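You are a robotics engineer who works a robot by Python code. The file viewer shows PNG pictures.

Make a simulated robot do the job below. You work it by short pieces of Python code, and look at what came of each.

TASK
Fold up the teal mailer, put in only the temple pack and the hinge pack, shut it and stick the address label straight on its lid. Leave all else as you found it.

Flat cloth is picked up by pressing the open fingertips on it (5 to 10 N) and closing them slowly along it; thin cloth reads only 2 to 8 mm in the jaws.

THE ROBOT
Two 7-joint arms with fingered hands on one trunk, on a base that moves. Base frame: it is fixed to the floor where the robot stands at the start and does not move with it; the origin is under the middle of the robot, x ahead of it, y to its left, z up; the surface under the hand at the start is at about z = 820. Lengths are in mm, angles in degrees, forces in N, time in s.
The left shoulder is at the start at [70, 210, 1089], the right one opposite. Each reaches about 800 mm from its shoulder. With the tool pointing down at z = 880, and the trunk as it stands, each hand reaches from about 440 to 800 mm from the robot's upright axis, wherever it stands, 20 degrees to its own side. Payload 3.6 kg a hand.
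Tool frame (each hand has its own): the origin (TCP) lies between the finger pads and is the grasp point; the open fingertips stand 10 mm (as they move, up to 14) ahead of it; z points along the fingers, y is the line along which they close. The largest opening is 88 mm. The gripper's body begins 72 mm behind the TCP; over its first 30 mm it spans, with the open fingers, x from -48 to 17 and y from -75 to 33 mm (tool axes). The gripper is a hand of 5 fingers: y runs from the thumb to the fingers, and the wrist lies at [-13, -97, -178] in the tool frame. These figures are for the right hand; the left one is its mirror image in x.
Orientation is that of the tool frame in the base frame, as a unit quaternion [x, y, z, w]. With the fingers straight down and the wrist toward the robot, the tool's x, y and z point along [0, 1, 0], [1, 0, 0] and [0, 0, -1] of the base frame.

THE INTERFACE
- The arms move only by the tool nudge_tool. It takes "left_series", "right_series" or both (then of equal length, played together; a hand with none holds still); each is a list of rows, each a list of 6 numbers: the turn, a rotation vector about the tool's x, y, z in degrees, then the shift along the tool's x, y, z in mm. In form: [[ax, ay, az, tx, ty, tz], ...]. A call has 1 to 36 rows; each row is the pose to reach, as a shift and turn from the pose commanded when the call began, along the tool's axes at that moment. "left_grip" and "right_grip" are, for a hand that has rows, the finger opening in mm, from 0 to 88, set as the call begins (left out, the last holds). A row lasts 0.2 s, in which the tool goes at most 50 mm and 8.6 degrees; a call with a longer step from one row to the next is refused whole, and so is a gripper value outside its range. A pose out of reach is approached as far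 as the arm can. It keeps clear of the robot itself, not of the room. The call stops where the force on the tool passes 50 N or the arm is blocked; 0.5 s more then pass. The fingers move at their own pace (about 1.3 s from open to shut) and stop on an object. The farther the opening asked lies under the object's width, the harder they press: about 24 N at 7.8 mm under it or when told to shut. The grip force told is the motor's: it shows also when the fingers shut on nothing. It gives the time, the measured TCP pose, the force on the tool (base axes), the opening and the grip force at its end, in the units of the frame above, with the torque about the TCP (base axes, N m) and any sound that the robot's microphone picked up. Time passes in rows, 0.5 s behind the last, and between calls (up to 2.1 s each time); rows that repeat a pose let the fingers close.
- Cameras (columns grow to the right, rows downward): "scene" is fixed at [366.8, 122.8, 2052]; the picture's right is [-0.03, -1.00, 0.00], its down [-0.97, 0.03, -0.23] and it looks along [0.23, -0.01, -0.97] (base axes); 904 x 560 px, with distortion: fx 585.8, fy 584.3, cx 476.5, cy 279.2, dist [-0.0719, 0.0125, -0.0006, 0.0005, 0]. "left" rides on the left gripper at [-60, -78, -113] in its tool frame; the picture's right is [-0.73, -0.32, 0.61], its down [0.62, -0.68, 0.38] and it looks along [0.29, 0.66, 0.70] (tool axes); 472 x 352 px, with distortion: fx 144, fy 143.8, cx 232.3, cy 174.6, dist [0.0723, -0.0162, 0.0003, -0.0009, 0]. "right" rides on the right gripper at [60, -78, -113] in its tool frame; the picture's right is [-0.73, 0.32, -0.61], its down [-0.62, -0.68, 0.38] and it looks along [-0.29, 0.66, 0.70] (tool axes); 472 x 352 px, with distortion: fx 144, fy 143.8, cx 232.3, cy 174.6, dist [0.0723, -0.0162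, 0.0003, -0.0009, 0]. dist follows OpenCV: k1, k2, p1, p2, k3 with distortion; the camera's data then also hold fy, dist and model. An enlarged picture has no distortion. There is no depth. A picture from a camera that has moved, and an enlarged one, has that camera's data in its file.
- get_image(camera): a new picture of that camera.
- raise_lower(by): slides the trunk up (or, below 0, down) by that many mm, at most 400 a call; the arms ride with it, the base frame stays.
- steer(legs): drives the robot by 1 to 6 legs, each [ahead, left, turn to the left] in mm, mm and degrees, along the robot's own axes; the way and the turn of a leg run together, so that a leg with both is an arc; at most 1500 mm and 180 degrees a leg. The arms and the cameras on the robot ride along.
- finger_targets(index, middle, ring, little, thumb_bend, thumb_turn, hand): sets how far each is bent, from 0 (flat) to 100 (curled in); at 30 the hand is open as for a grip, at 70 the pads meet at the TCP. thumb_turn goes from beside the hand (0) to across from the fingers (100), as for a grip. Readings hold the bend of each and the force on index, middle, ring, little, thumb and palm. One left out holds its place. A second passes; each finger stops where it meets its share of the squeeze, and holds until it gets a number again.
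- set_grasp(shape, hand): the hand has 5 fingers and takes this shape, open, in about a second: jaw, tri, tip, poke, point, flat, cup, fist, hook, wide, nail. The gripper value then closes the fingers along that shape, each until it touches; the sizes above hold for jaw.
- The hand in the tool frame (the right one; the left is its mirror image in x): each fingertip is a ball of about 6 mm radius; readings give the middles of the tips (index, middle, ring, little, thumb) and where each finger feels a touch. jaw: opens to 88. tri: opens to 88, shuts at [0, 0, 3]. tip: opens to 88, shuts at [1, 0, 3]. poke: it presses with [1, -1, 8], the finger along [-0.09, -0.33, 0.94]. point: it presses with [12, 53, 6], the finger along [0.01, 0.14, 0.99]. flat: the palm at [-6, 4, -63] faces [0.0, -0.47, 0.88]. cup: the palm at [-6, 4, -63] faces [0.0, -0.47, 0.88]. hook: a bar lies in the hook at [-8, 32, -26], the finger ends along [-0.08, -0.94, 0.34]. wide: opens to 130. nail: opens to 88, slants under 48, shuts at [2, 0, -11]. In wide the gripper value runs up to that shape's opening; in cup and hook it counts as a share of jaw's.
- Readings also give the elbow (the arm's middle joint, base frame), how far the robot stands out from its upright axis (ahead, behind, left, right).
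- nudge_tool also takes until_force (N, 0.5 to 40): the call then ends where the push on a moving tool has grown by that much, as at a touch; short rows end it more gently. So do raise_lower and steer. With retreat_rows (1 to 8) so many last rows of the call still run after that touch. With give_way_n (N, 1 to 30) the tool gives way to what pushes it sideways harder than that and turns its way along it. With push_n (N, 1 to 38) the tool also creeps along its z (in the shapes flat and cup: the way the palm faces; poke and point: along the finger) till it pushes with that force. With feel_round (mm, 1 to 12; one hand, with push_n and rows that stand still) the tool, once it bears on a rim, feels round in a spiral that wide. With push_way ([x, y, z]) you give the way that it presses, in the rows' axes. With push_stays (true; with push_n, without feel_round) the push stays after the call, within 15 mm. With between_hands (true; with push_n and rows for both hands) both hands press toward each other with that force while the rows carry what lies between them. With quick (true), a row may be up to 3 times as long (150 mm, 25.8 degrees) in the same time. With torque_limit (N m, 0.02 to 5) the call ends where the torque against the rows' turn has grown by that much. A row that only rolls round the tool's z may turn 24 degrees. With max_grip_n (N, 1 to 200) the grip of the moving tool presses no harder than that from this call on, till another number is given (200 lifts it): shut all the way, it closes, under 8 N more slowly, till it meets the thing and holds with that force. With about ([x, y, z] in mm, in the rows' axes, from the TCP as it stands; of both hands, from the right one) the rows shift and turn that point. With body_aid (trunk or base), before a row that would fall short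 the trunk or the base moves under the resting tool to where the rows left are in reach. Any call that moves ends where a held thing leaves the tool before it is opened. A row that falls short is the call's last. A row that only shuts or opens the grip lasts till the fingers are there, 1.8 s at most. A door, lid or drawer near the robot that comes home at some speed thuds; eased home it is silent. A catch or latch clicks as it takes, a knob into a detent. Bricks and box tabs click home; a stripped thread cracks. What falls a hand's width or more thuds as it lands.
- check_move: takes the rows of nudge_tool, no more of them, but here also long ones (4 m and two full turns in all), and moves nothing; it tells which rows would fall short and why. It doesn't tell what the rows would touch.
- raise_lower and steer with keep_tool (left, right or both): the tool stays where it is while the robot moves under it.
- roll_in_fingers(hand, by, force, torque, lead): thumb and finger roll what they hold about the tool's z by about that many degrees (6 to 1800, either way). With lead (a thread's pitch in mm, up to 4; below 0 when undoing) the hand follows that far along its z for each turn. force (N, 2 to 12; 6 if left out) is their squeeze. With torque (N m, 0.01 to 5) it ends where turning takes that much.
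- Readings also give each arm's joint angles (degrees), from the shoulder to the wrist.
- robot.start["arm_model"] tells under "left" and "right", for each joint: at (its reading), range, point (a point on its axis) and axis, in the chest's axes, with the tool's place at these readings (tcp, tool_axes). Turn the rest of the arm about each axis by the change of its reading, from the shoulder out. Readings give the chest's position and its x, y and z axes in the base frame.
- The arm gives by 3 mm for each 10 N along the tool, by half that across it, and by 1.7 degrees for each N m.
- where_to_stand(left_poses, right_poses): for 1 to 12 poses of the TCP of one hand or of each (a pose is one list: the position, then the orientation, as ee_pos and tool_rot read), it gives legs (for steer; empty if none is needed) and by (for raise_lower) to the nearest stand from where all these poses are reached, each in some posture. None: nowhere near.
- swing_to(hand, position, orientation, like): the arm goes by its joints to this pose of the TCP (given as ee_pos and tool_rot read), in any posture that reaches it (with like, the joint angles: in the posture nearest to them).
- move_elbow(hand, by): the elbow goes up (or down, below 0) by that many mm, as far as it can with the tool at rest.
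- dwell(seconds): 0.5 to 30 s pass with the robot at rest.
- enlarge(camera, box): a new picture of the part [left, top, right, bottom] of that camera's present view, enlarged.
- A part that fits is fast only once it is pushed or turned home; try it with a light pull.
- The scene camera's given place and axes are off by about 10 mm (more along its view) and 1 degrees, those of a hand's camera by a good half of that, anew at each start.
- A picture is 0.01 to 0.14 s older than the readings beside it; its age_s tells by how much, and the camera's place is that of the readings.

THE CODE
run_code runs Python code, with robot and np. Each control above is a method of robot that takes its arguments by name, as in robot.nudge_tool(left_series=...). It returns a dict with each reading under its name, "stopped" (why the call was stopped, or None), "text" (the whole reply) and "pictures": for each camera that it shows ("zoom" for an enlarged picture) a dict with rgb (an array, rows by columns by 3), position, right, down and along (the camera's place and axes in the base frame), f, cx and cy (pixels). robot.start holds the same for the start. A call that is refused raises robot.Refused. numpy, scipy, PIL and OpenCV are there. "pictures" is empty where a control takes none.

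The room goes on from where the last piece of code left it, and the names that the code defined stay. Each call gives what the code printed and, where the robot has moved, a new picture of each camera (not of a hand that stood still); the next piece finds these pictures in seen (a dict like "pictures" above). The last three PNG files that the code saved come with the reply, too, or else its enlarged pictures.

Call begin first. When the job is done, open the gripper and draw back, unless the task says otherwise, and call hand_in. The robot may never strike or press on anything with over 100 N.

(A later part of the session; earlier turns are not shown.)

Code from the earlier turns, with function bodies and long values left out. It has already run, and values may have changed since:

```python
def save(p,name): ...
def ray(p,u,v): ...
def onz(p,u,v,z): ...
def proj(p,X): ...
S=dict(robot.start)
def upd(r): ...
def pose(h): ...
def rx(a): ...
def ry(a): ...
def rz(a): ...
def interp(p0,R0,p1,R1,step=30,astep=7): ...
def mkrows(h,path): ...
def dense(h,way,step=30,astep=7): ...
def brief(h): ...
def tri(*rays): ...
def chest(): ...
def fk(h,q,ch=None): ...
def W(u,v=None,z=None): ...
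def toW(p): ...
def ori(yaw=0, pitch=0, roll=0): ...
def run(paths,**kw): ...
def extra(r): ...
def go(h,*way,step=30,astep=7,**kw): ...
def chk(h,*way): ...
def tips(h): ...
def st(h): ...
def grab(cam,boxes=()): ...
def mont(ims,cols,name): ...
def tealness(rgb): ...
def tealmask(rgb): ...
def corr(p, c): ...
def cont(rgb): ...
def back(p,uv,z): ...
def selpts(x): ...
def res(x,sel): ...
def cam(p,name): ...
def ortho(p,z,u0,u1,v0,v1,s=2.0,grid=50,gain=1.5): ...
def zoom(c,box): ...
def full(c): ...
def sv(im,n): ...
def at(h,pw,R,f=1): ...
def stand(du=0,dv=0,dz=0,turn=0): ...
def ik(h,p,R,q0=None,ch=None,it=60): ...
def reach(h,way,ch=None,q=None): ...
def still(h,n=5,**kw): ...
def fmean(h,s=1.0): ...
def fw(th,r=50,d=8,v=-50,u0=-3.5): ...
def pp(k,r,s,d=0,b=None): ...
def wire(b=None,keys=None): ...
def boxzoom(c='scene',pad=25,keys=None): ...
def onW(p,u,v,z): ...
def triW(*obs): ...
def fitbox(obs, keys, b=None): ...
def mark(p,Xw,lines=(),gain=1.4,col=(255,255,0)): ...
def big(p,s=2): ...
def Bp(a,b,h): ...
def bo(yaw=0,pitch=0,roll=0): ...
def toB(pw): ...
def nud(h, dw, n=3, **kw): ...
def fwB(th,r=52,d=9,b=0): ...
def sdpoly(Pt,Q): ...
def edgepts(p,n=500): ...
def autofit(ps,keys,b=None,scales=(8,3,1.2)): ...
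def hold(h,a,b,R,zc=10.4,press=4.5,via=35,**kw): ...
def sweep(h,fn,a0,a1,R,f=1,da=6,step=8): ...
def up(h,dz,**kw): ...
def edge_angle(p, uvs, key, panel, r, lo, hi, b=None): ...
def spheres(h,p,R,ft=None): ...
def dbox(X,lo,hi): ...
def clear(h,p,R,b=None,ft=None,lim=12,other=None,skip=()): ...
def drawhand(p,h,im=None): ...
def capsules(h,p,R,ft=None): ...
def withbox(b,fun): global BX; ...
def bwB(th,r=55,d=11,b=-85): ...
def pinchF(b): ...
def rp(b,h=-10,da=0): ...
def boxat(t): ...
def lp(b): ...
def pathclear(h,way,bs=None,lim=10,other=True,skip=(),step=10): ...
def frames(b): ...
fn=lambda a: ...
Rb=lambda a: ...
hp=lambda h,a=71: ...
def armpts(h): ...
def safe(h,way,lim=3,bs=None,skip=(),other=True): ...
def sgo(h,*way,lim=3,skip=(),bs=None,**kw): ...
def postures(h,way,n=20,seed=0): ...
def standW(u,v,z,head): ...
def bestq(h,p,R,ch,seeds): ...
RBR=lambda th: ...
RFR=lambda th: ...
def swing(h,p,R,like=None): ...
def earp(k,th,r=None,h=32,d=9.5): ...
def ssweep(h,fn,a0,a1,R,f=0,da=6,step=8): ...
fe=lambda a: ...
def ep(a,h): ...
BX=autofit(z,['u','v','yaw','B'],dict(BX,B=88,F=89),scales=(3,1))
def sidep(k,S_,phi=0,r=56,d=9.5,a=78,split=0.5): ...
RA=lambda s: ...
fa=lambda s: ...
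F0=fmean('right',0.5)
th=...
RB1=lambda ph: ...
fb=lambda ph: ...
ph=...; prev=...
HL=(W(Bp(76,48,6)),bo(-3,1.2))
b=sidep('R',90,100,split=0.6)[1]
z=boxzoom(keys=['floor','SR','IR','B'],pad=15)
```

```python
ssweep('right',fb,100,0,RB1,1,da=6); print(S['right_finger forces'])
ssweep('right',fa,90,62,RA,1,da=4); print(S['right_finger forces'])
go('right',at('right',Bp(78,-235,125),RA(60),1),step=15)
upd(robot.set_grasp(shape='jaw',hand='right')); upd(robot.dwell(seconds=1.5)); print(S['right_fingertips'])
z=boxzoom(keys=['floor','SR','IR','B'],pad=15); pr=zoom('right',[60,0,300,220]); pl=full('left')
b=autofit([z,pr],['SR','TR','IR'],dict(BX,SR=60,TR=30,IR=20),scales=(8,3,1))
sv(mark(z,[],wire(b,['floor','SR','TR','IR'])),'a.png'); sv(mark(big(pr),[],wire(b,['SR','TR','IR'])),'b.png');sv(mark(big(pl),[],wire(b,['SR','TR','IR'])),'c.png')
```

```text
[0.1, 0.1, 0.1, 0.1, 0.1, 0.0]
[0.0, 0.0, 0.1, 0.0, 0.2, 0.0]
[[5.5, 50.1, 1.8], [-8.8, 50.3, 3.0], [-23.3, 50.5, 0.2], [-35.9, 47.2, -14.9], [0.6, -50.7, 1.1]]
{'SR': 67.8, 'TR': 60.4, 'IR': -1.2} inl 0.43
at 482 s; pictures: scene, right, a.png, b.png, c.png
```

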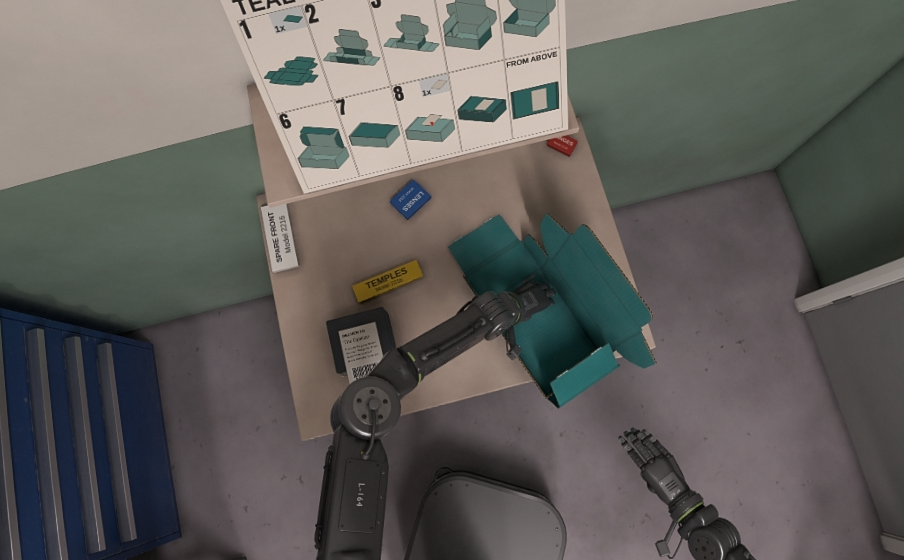

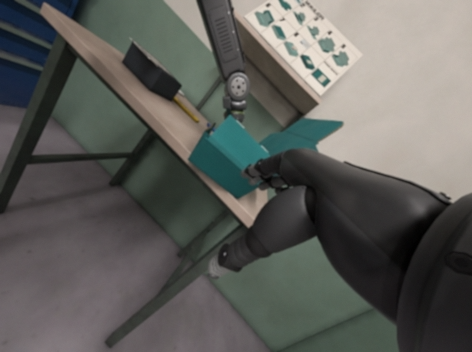

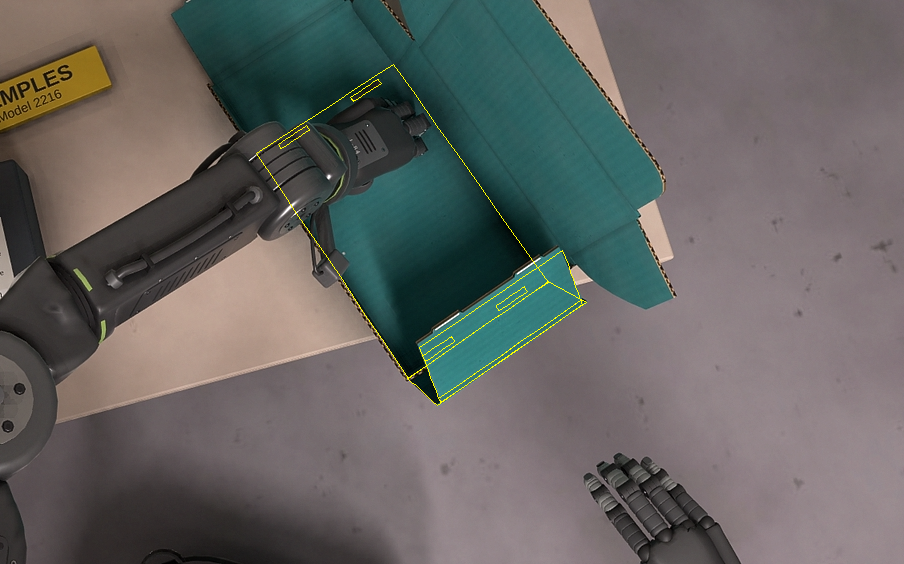

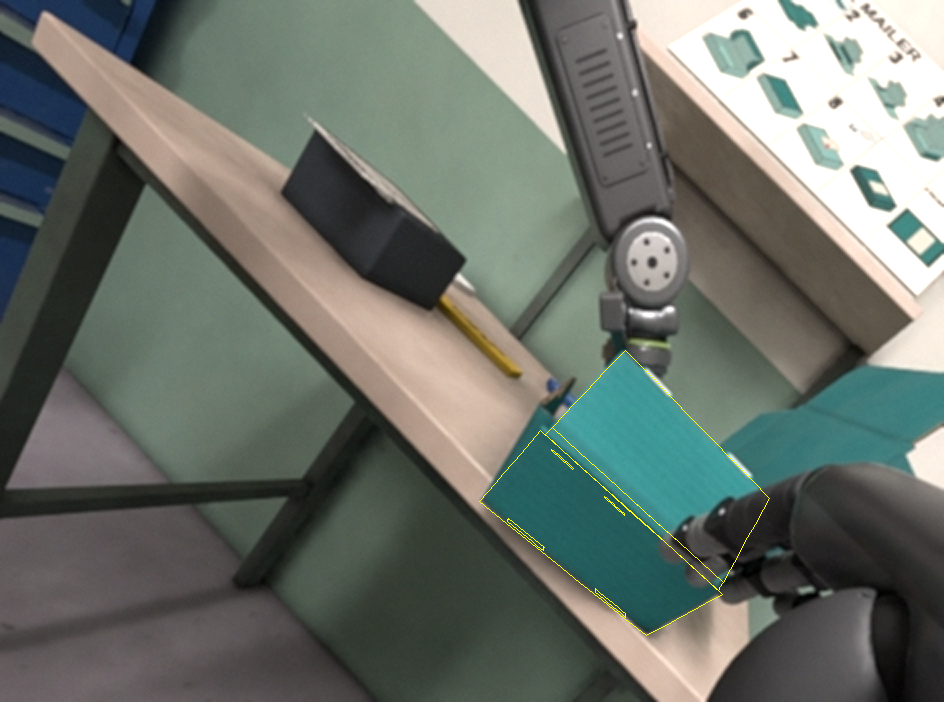

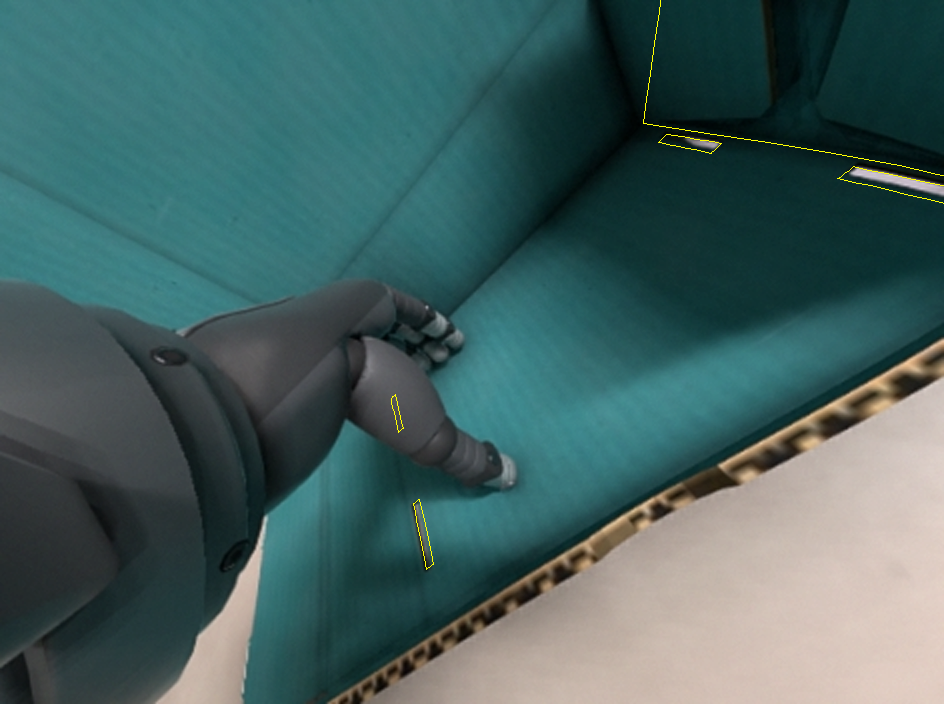

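```python
JM=np.array([-8.8,50.3,3.0])
def rollstate(t):
    S_=float(np.interp(t,[0,1,3],[64,90,90])); ph=float(np.interp(t,[0,1,2,3],[50,72,105,138])); return S_,ph
fr=lambda t:sidep('R',*rollstate(t),r=float(np.interp(t,[0,3],[57,53])),a=77,split=float(np.interp(t,[0,2,3],[.9,.75,.62])))[0]
Rr=lambda t:bo(90,float(np.interp(t,[0,1,2,3],[22,15,5,0])))
for t in(0,1,2,3):
    b=sidep('R',*rollstate(t),split=.7)[1]; print(t,toB(toW(at('right',fr(t),Rr(t),JM)[0])),clear('right',*at('right',fr(t),Rr(t),JM),b,other=True))
BX.update(SR=68,TR=55,IR=4)
sgo('right',at('right',fr(0)+rz(BX['yaw'])@[0,-10,8],Rr(0),JM),step=15,right_grip=88)
way=[at('right',fr(t),Rr(t),JM) for t in np.linspace(0,3,25)]
c=chk('right',*way[::3]); print(c)
if c.startswith('every'):
    go('right',*way[:17],step=6); st('right')
    go('right',*way[17:],step=5); st('right')
b=sidep('R',90,138,split=.62)[1]
z=boxzoom(keys=['floor','SR','IR','B'],pad=15); sv(mark(z,[],wire(b,['floor','SR','TR','IR'])),'a.png')
sv(mark(big(full('left')),[],wire(b,['SR','TR','IR']),gain=2),'c.png')
```

```text
0 [  68.2 -182.8  112.6] [(-2, 'IR', 't1')]
1 [  68.2 -112.8   93.5] [(-1, 'IR', 't1')]
2 [  68.2 -108.1   69.1] [(-1, 'IR', 't1')]
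3 [  68.2 -120.3   44.6] [(0, 'IR', 't1')]
every row is in reach
right: W [-30.1 -32.2 890.1] F [0.6 0.4 2.2] ff [0.1, 1.3, 0.0, 0.0, 0.0, 0.1] w 86.8 q [ 39  28 -50  98  47 -61   0]
right: W [-42.4 -36.9 865.9] F [ 1.7 -0.7  1.5] ff [0.4, 1.8, 0.1, 0.0, 0.1, 0.0] w 85.4 q [ 40  28 -51  96  48 -64   0]
at 492 s; pictures: scene, right, a.png, c.png
```

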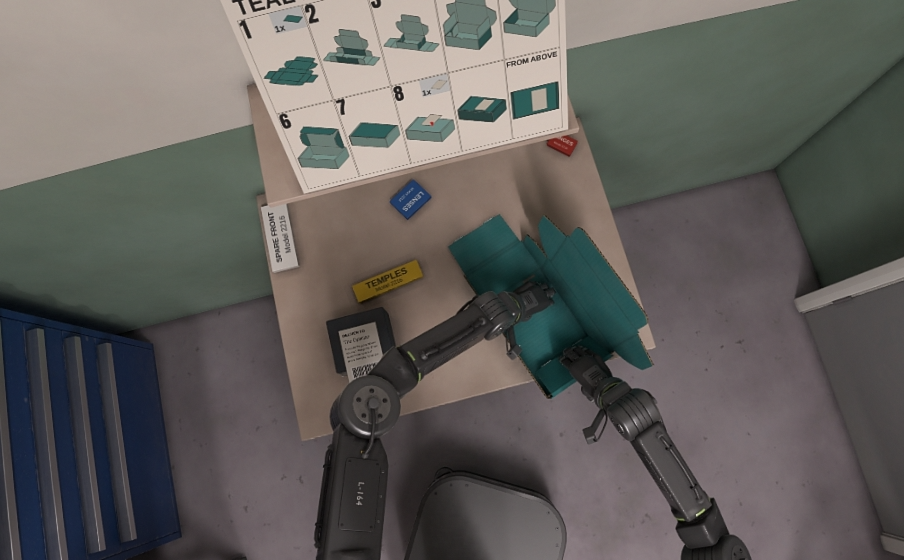

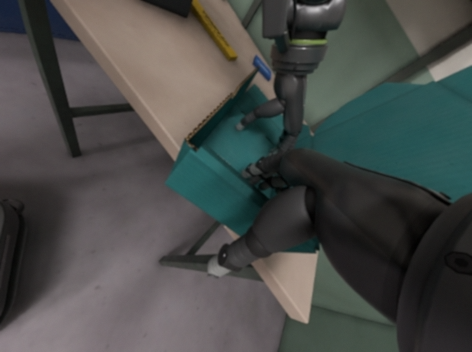

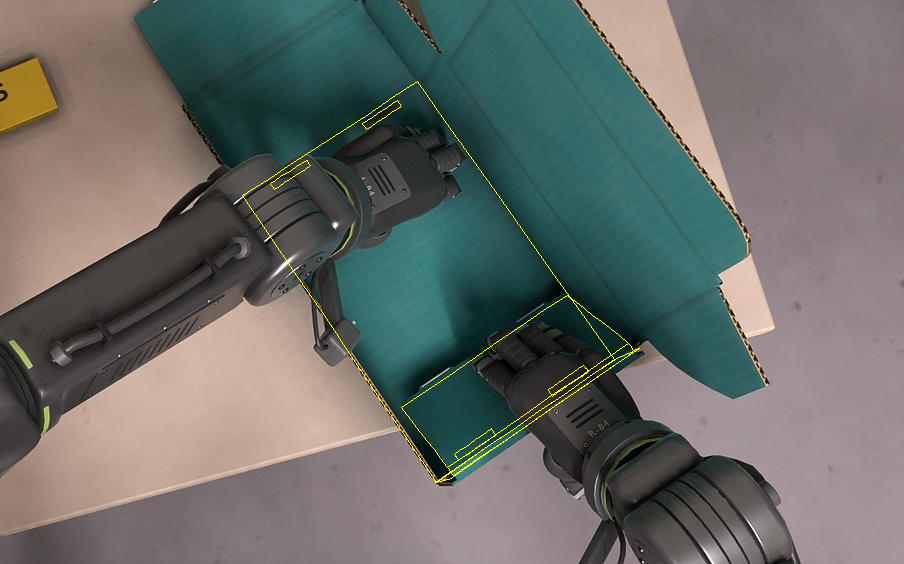

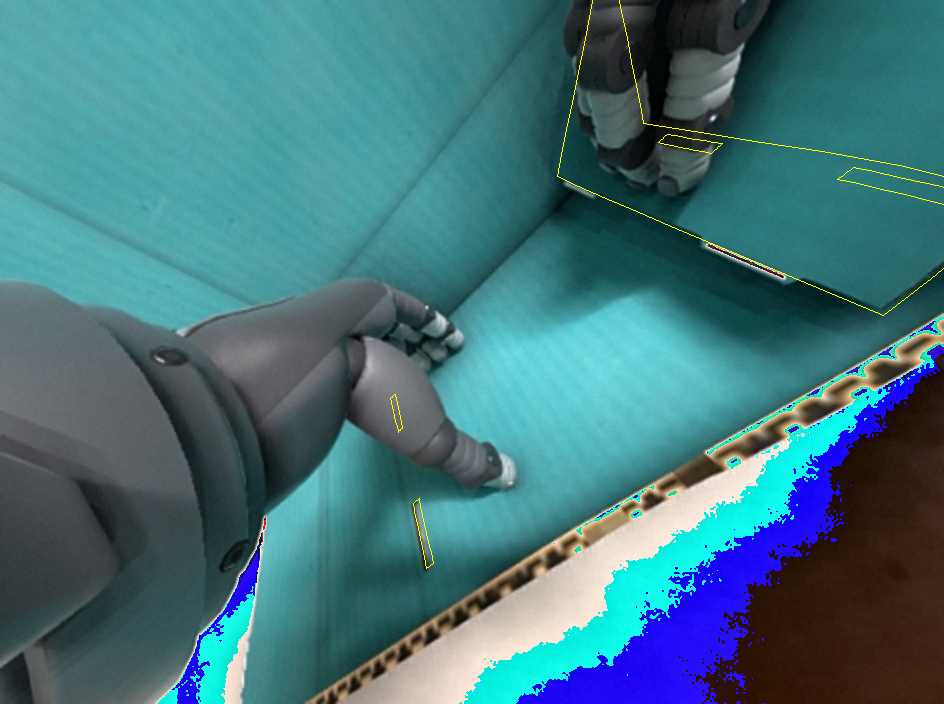

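```python
RP_=bo(90,0)
for g,b_,h in((62,-119,36),(38,-117,30),(22,-116,28)):
    r=run({'right':dense('right',[(W(Bp(68,b_,h)),RP_)],step=2)+[(W(Bp(68,b_,h)),RP_)]*3},right_grip=g,max_grip_n=15); st('right'); print(extra(r),toB(tips('right'))[[1,4]].tolist())
b=dict(BX,SR=90,TR=90,IR=85)
z=boxzoom(keys=['floor','SR','IR','B'],pad=15); sv(mark(z,[],wire(b,['floor','SR','TR','IR'])),'a.png')
sv(mark(big(zoom('left',[270,0,472,150])),[],[],gain=1.8),'c.png')
sv(mark(big(zoom('right',[140,110,330,290])),[],[],gain=1.5),'b.png')
```

```text
right: W [-39.6 -34.6 857.4] F [2.5 1.3 0.5] ff [1.6, 0.8, 0.1, 0.0, 0.0, 0.0] w 64.1 q [ 40  27 -52  94  47 -63  -1]
right joints allow a turn about the tool's z of: [40.0, -80.0] [[76.1035585714109, -78.7620456734286, 32.011980633723624], [66.89662854682419, -155.3165425925868, 31.50066764057999]]
right: W [-39.5 -36.  851.4] F [ 3.2  0.7 -0.5] ff [1.4, 1.2, 0.0, 0.1, 0.1, 0.0] w 37.5 q [ 38  27 -52  94  47 -62  -2]
right joints allow a turn about the tool's z of: [40.0, -90.0] [[77.396267170337, -90.58592879133809, 26.15867041681406], [69.0099388992112, -139.8645091962405, 27.662336405815495]]
right: W [-39.5 -36.3 852. ] F [-2.7 -1.   0.8] ff [2.7, 1.1, 0.0, 0.0, 6.8, 0.1] w 22.5 q [ 39  27 -52  94  47 -62  -1]
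right joints allow a turn about the tool's z of: [40.0, -80.0] [[77.98887629818586, -99.85228557941488, 27.143227013585147], [67.3831250626502, -127.18589072264332, 30.183304414575105]]
at 498 s; pictures: scene, right, a.png, c.png, b.png
```

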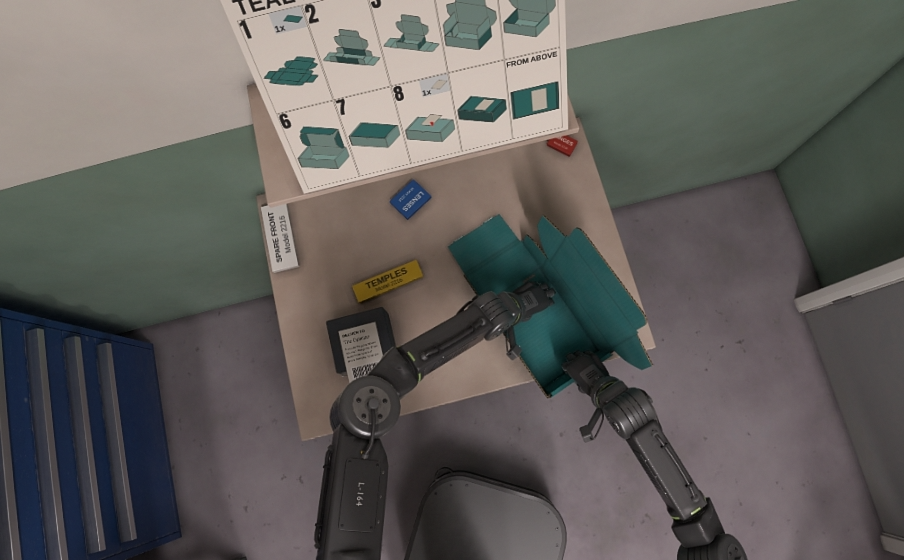

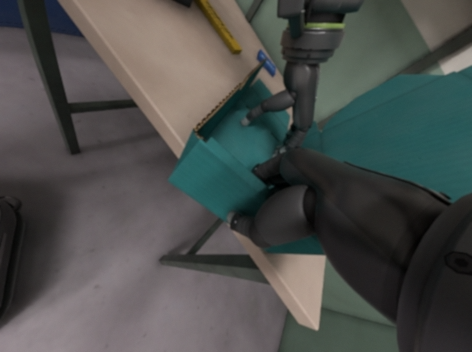

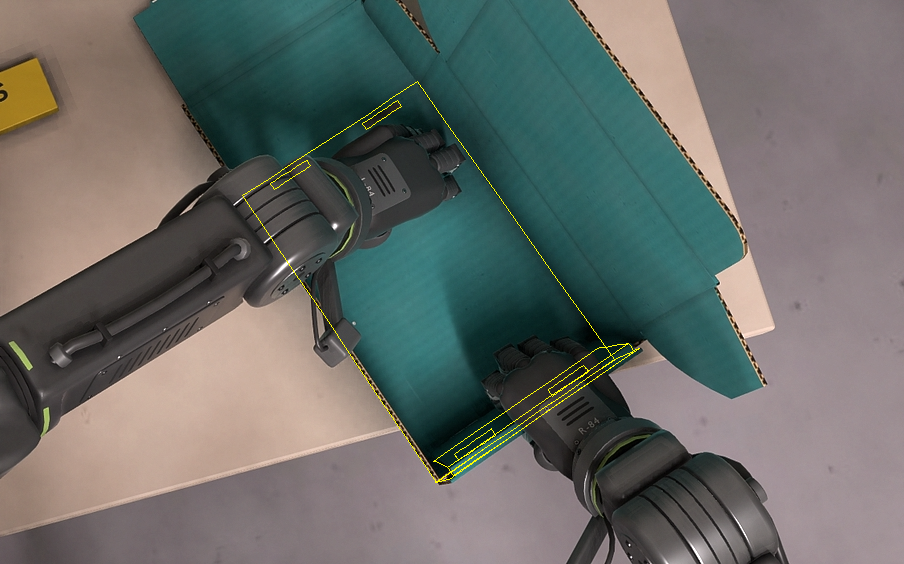

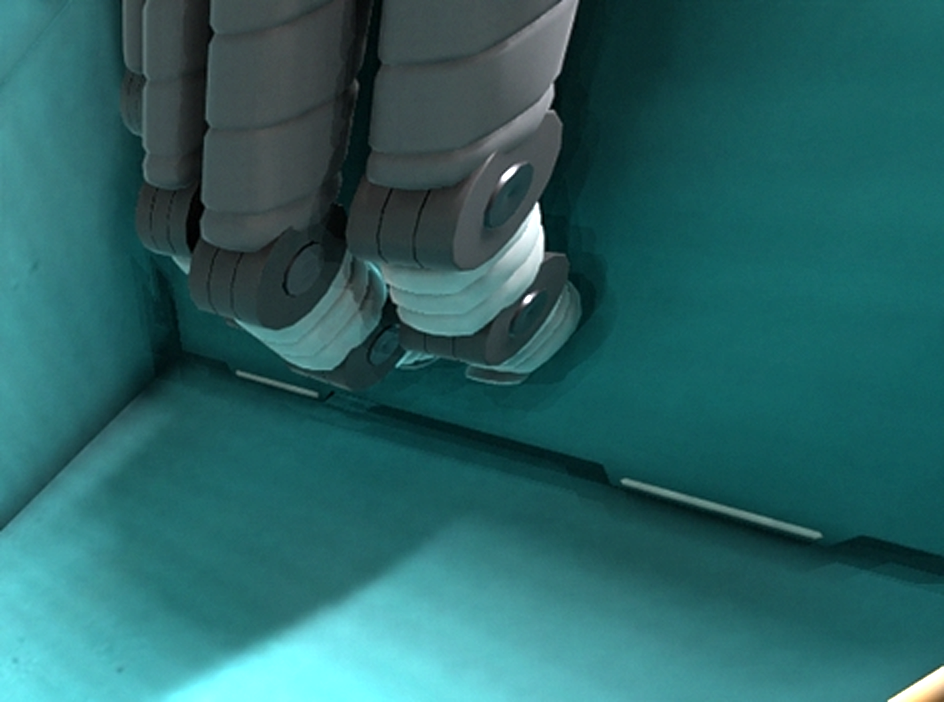

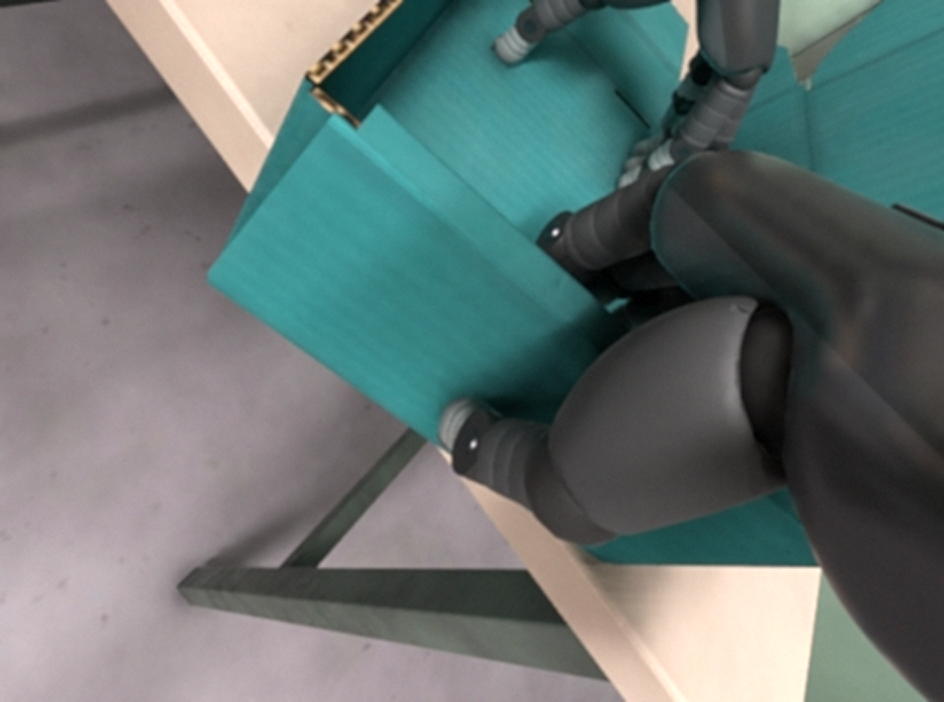

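```python
r=still('right',8,right_grip=0,max_grip_n=15); st('right'); print(extra(r),np.round(toB(tips('right'))[[0,1,4]],1).tolist()); print([k for k in r if k not in robot.start])
sv(mark(big(zoom('left',[270,0,472,150])),[],[],gain=1.8),'c.png')
sv(mark(big(zoom('right',[140,110,330,290])),[],[],gain=1.5),'b.png')
```

```text
right: W [-39.1 -36.1 852.5] F [-4.1 -0.3  0.5] ff [4.1, 1.5, 1.6, 0.1, 11.2, 0.1] w 18.9 q [ 39  27 -52  94  47 -62  -1]
right joints allow a turn about the tool's z of: [40.0, -80.0] [[64.0, -101.8, 26.9], [77.8, -100.6, 26.8], [67.5, -125.3, 29.6]]
['left_mean force', 'left_touch', 'right_mean force', 'right_touch', "right joints allow a turn about the tool's z of"]
at 501 s; pictures: scene, right, c.png, b.png
```

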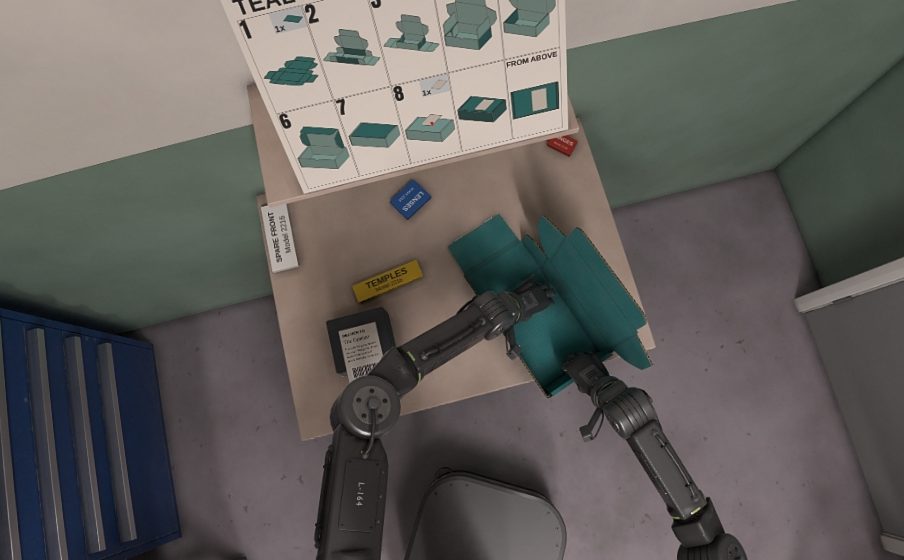

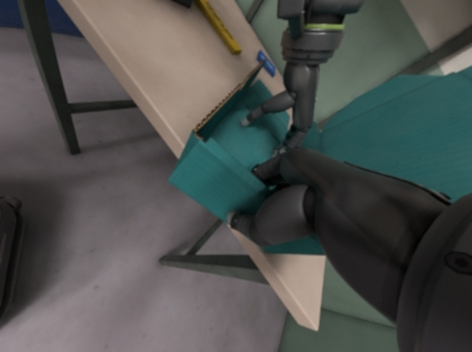

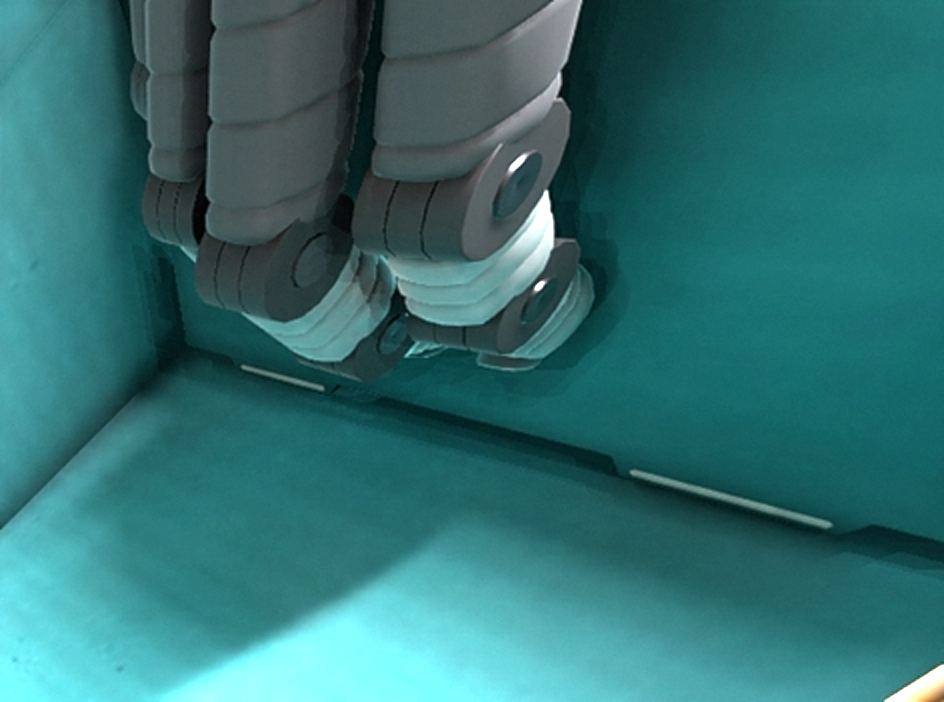

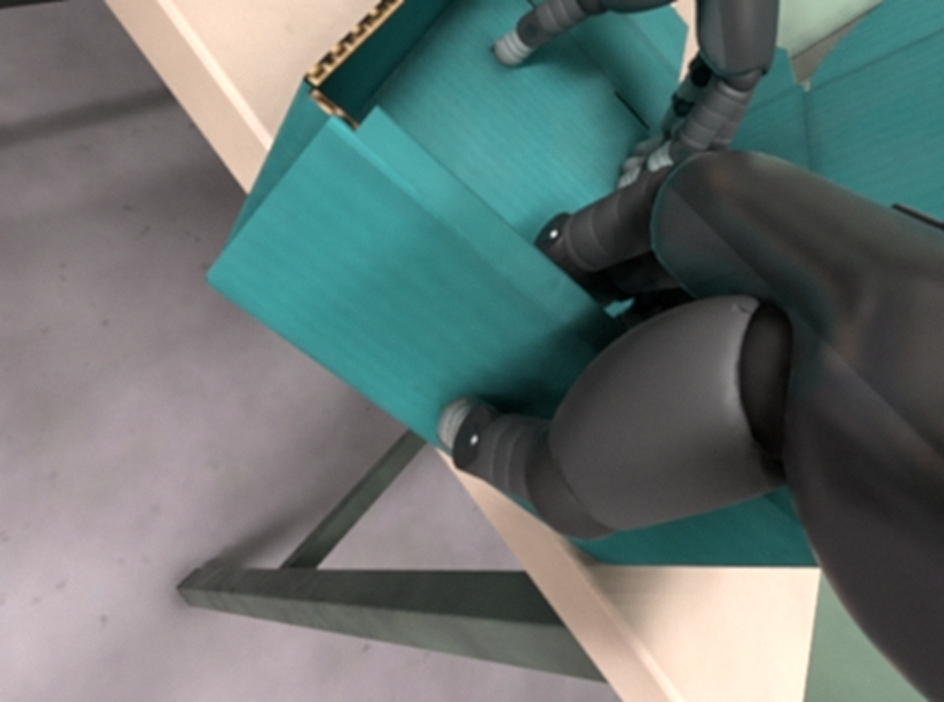

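```python
def nudB(h,d,n=3,**kw): return nud(h,rz(BX['yaw'])@np.array(d,float),n,**kw)
r=nudB('right',(0,-2,0),4,right_grip=0,max_grip_n=24); print(extra(r)); r=still('right',5); st('right'); print(extra(r),np.round(toB(tips('right'))[[0,1,4]],1).tolist(),S['right_finger_force'])
pl=big(zoom('left',[290,20,472,150]))
mont([mark(pl,[],wire(dict(BX,SR=90,TR=90,IR=90),['IR']),gain=1.8),mark(pl,[],[],gain=1.8)],1,'c.png')
```

```text
right joints allow a turn about the tool's z of: [40.0, -80.0]
right: W [-40.3 -35.3 850.8] F [-1.4  0.4  1.8] ff [8.3, 4.6, 1.5, 2.1, 18.2, 0.0] w 12.3 q [ 39  27 -52  94  47 -62  -2]
right joints allow a turn about the tool's z of: [40.0, -80.0] [[62.3, -104.8, 26.3], [76.7, -105.1, 27.1], [67.4, -121.0, 28.6]] 23.2
at 504 s; pictures: scene, right, c.png
```

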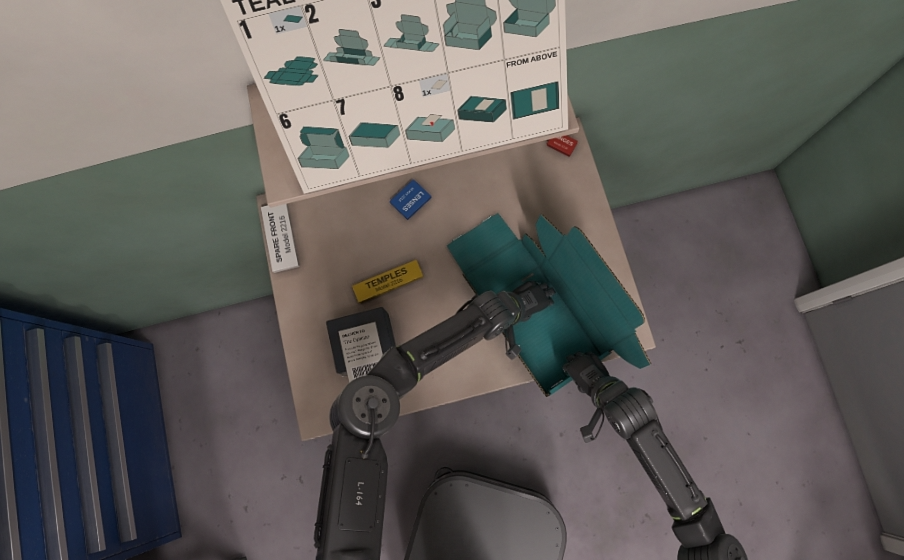

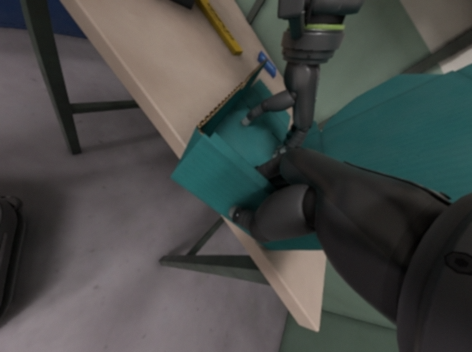

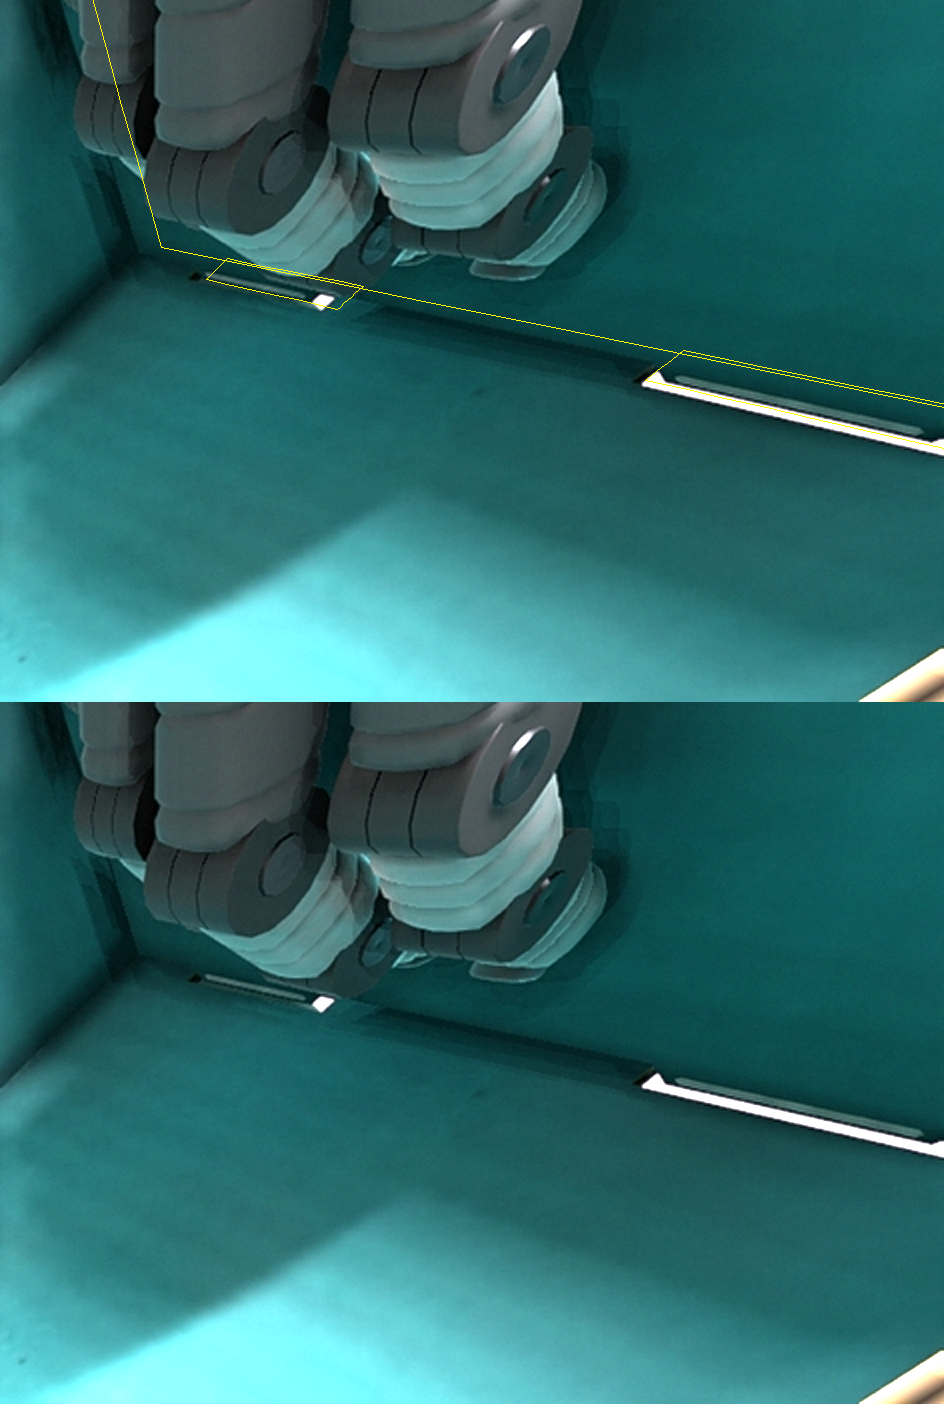

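```python
print(r['text'])
LOG=[]
_upd=upd
def upd(r):
    LOG.append(r.get('text',''))
    for l in r.get('text','').split('\n'):
        if any(w in l.lower() for w in('sound','click','thud','heard','crack','microphone')): print('SOUND:',l)
    return _upd(r)
p1=big(zoom('left',[385,50,472,115]))
r=still('right',6,right_grip=34); st('right'); print(extra(r))
p2=big(zoom('left',[385,50,472,115]))
mont([mark(p1,[],[],gain=1.8),mark(p2,[],[],gain=1.8)],1,'c.png')
sv(mark(big(zoom('right',[140,110,330,290])),[],[],gain=1.5),'b.png')
```

```text
time: 503.9
left_ee_pos: [579.2, -4.8, 832.3]
left_tool_rot: [0.97, 0.245, 0.005, 0.007]
left_force: [3.6, 0.6, 8.4]
left_mean force: [2.13, 1.48, 9.84]
left_moment: [0.31, 0.15, -0.15]
left_gripper_width: 70.7
left_finger_force: 0.0
left_shape: jaw
left_bend: [37.0, 37.0, 37.0, 37.0, 39.0, 98.0]
left_finger forces: [0.0, 0.4, 0.1, 0.0, 8.4, 0.0]
left_fingertips: [[-4.4, 42.1, 3.9], [9.5, 43.1, 3.3], [22.9, 42.5, -0.4], [36.5, 42.1, -12.4], [0.1, -43.1, 1.9]]
left_touch: [-, [6.3, 44.4, 8.6], -, -, [-3.4, -47.4, 7.9]]
left_joint angles: [77.5, 20.7, -110.5, 58.5, 99.0, -24.9, -9.5]
left_elbow: [373.9, 291.4, 1141.6]
right_ee_pos: [433.7, -85.1, 850.8]
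right_tool_rot: [0.487, 0.874, -0.002, -0.002]
right_force: [-1.5, 0.1, 1.8]
right_mean force: [-1.61, -0.79, 1.0]
right_moment: [0.05, 0.01, 0.1]
right_gripper_width: 12.3
right_finger_force: 23.2
right_shape: jaw
right_bend: [65.0, 64.0, 64.0, 65.0, 68.0, 100.0]
right_finger forces: [8.3, 4.6, 1.5, 2.1, 18.2, 0.0]
right_fingertips: [[5.5, 13.5, 2.4], [-8.9, 13.2, 1.6], [-23.1, 14.2, -1.0], [-36.6, 12.9, -9.5], [0.4, -2.7, 0.2]]
right_touch: [[4.8, 8.9, 2.9], [-9.3, 8.1, 1.4], [-22.4, 8.5, -1.2], [-36.1, 9.4, -9.5], [1.1, -0.6, -0.5]]
right_joint angles: [38.9, 26.9, -52.1, 93.8, 47.1, -62.1, -1.9]
right_elbow: [93.9, -271.6, 1006.1]
right joints allow a turn about the tool's z of: [40.0, -80.0]
trunk travel left (down, up): [-751.0, 189.0]
robot x, y, heading: [-57.9, 122.7, -17.6]
stands out: [706.0, 267.0, 369.0, 406.0]
chest position: [-52.6, 119.2, 1216.5]
chest axes: [[0.9528, -0.3037, -0.0021], [0.3037, 0.9528, 0.0001], [0.002, -0.0008, 1.0]]
right: W [-40.1 -34.5 849.8] F [-1.3  0.7  0.5] ff [0.0, 0.0, 0.1, 0.0, 0.1, 0.0] w 31.4 q [ 39  27 -52  94  47 -62  -2]
right joints allow a turn about the tool's z of: [40.0, -80.0]
at 507 s; pictures: scene, right, c.png, b.png
```

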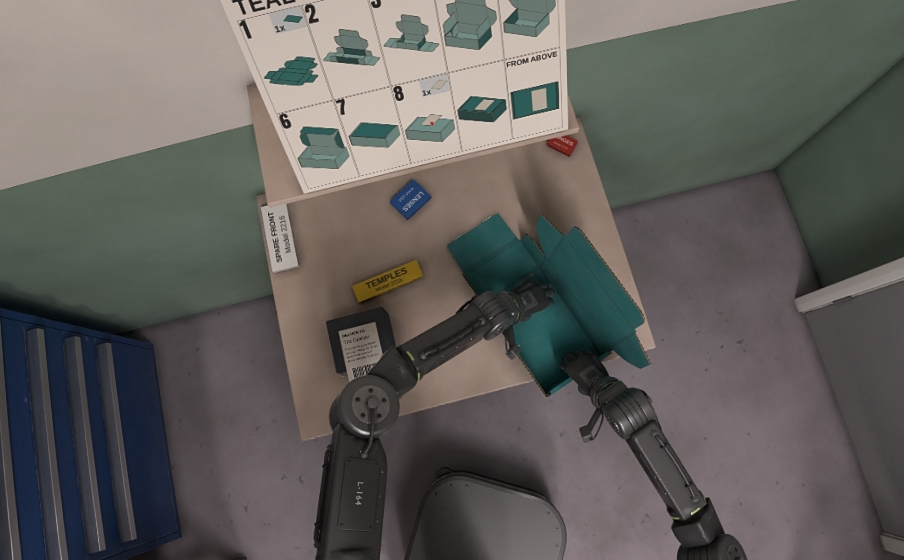

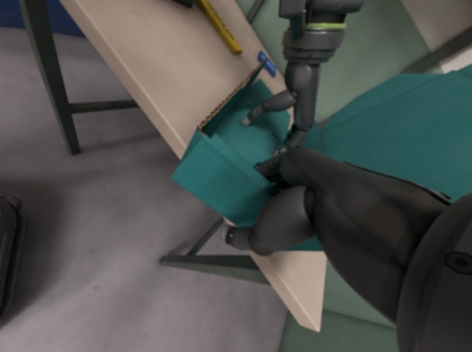

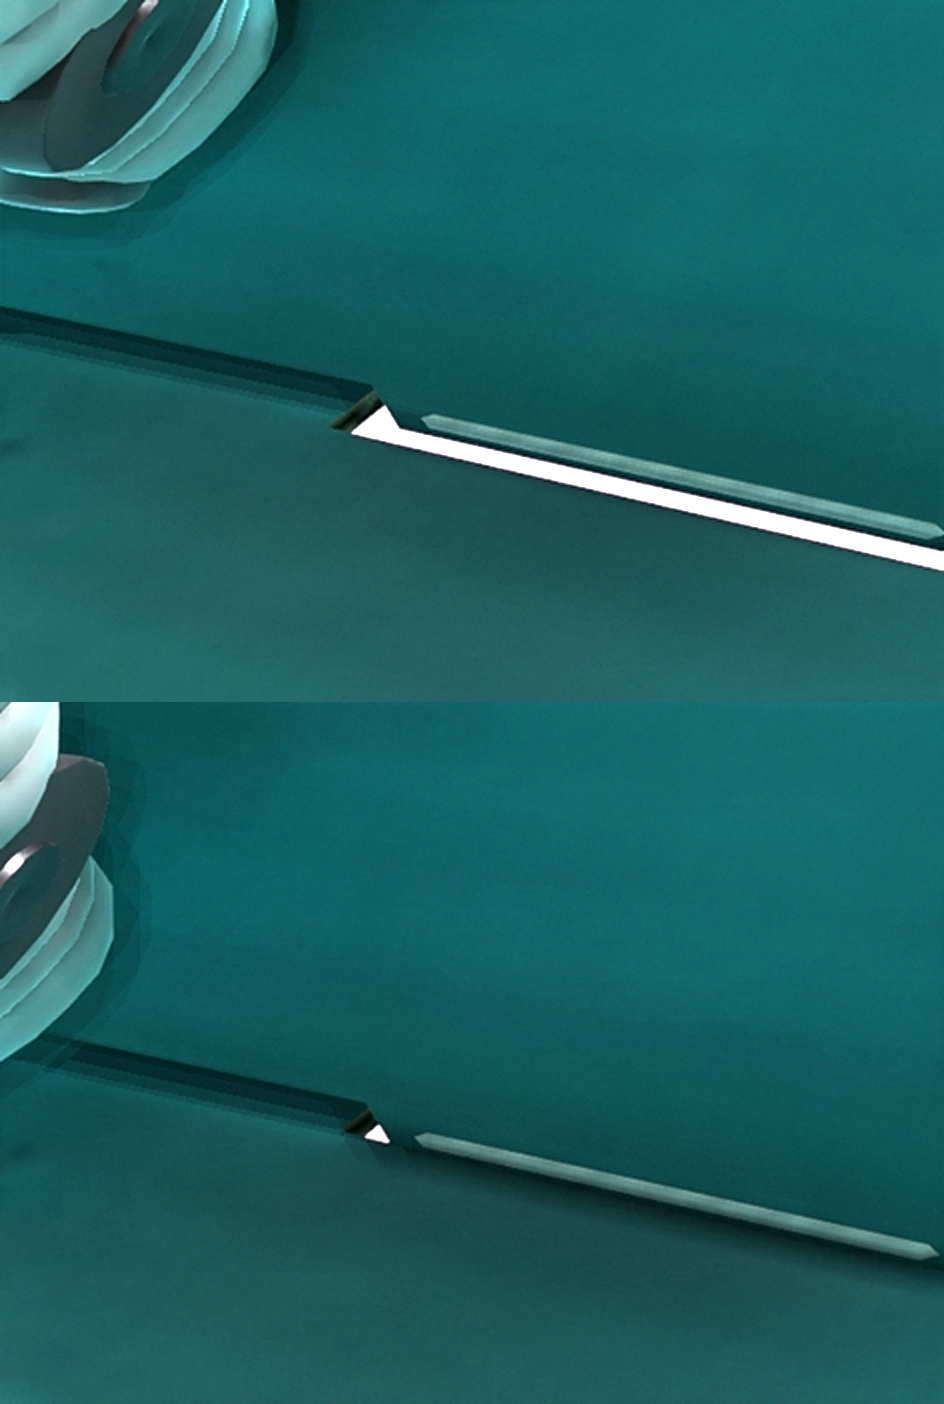

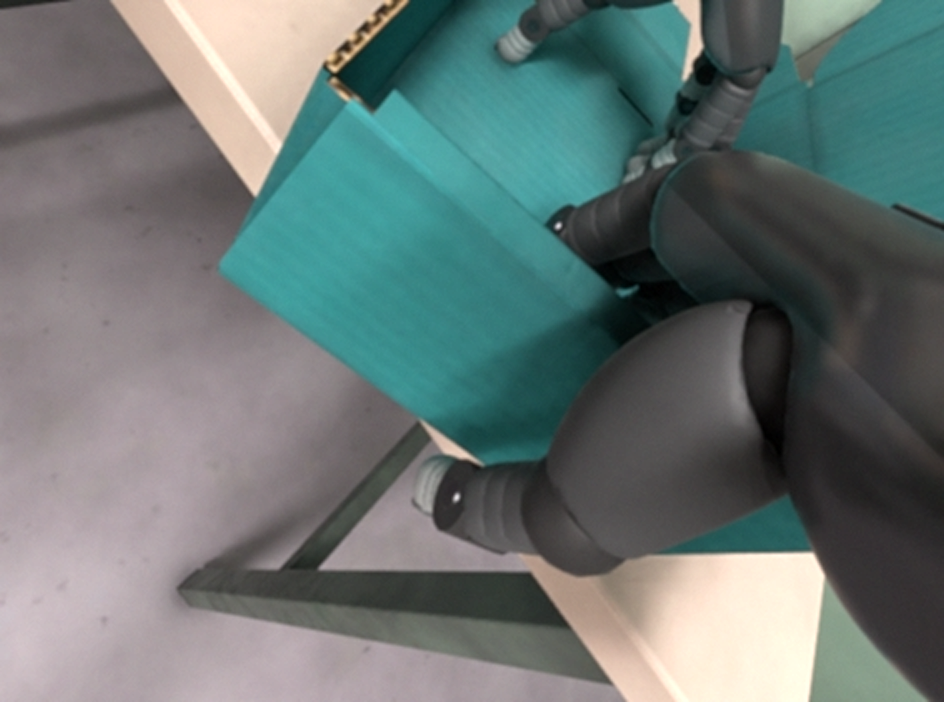

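```python
BX.update(SR=90,TR=90,IR=90,FR=90,BR=90)
still('right',3,right_grip=50,max_grip_n=200); up('right',75)
go('right',(W(Bp(60,-200,130)),bo(88,8)))
upd(robot.dwell(seconds=2))
z=boxzoom(pad=15); BX=autofit(z,['u','v','yaw','B'],dict(BX,B=86),scales=(4,2,1)); sv(mark(z,[],wire()),'a.png')
sv(mark(big(zoom('left',[290,0,472,150])),[],[],gain=1.8),'c.png')
sv(mark(big(zoom('right',[120,60,330,260])),[],[],gain=1.5),'b.png')
```

```text
{'u': 53.6, 'v': 68.9, 'yaw': -71.4, 'B': 84.3} inl 0.54
at 513 s; pictures: scene, right, a.png, c.png, b.png
```

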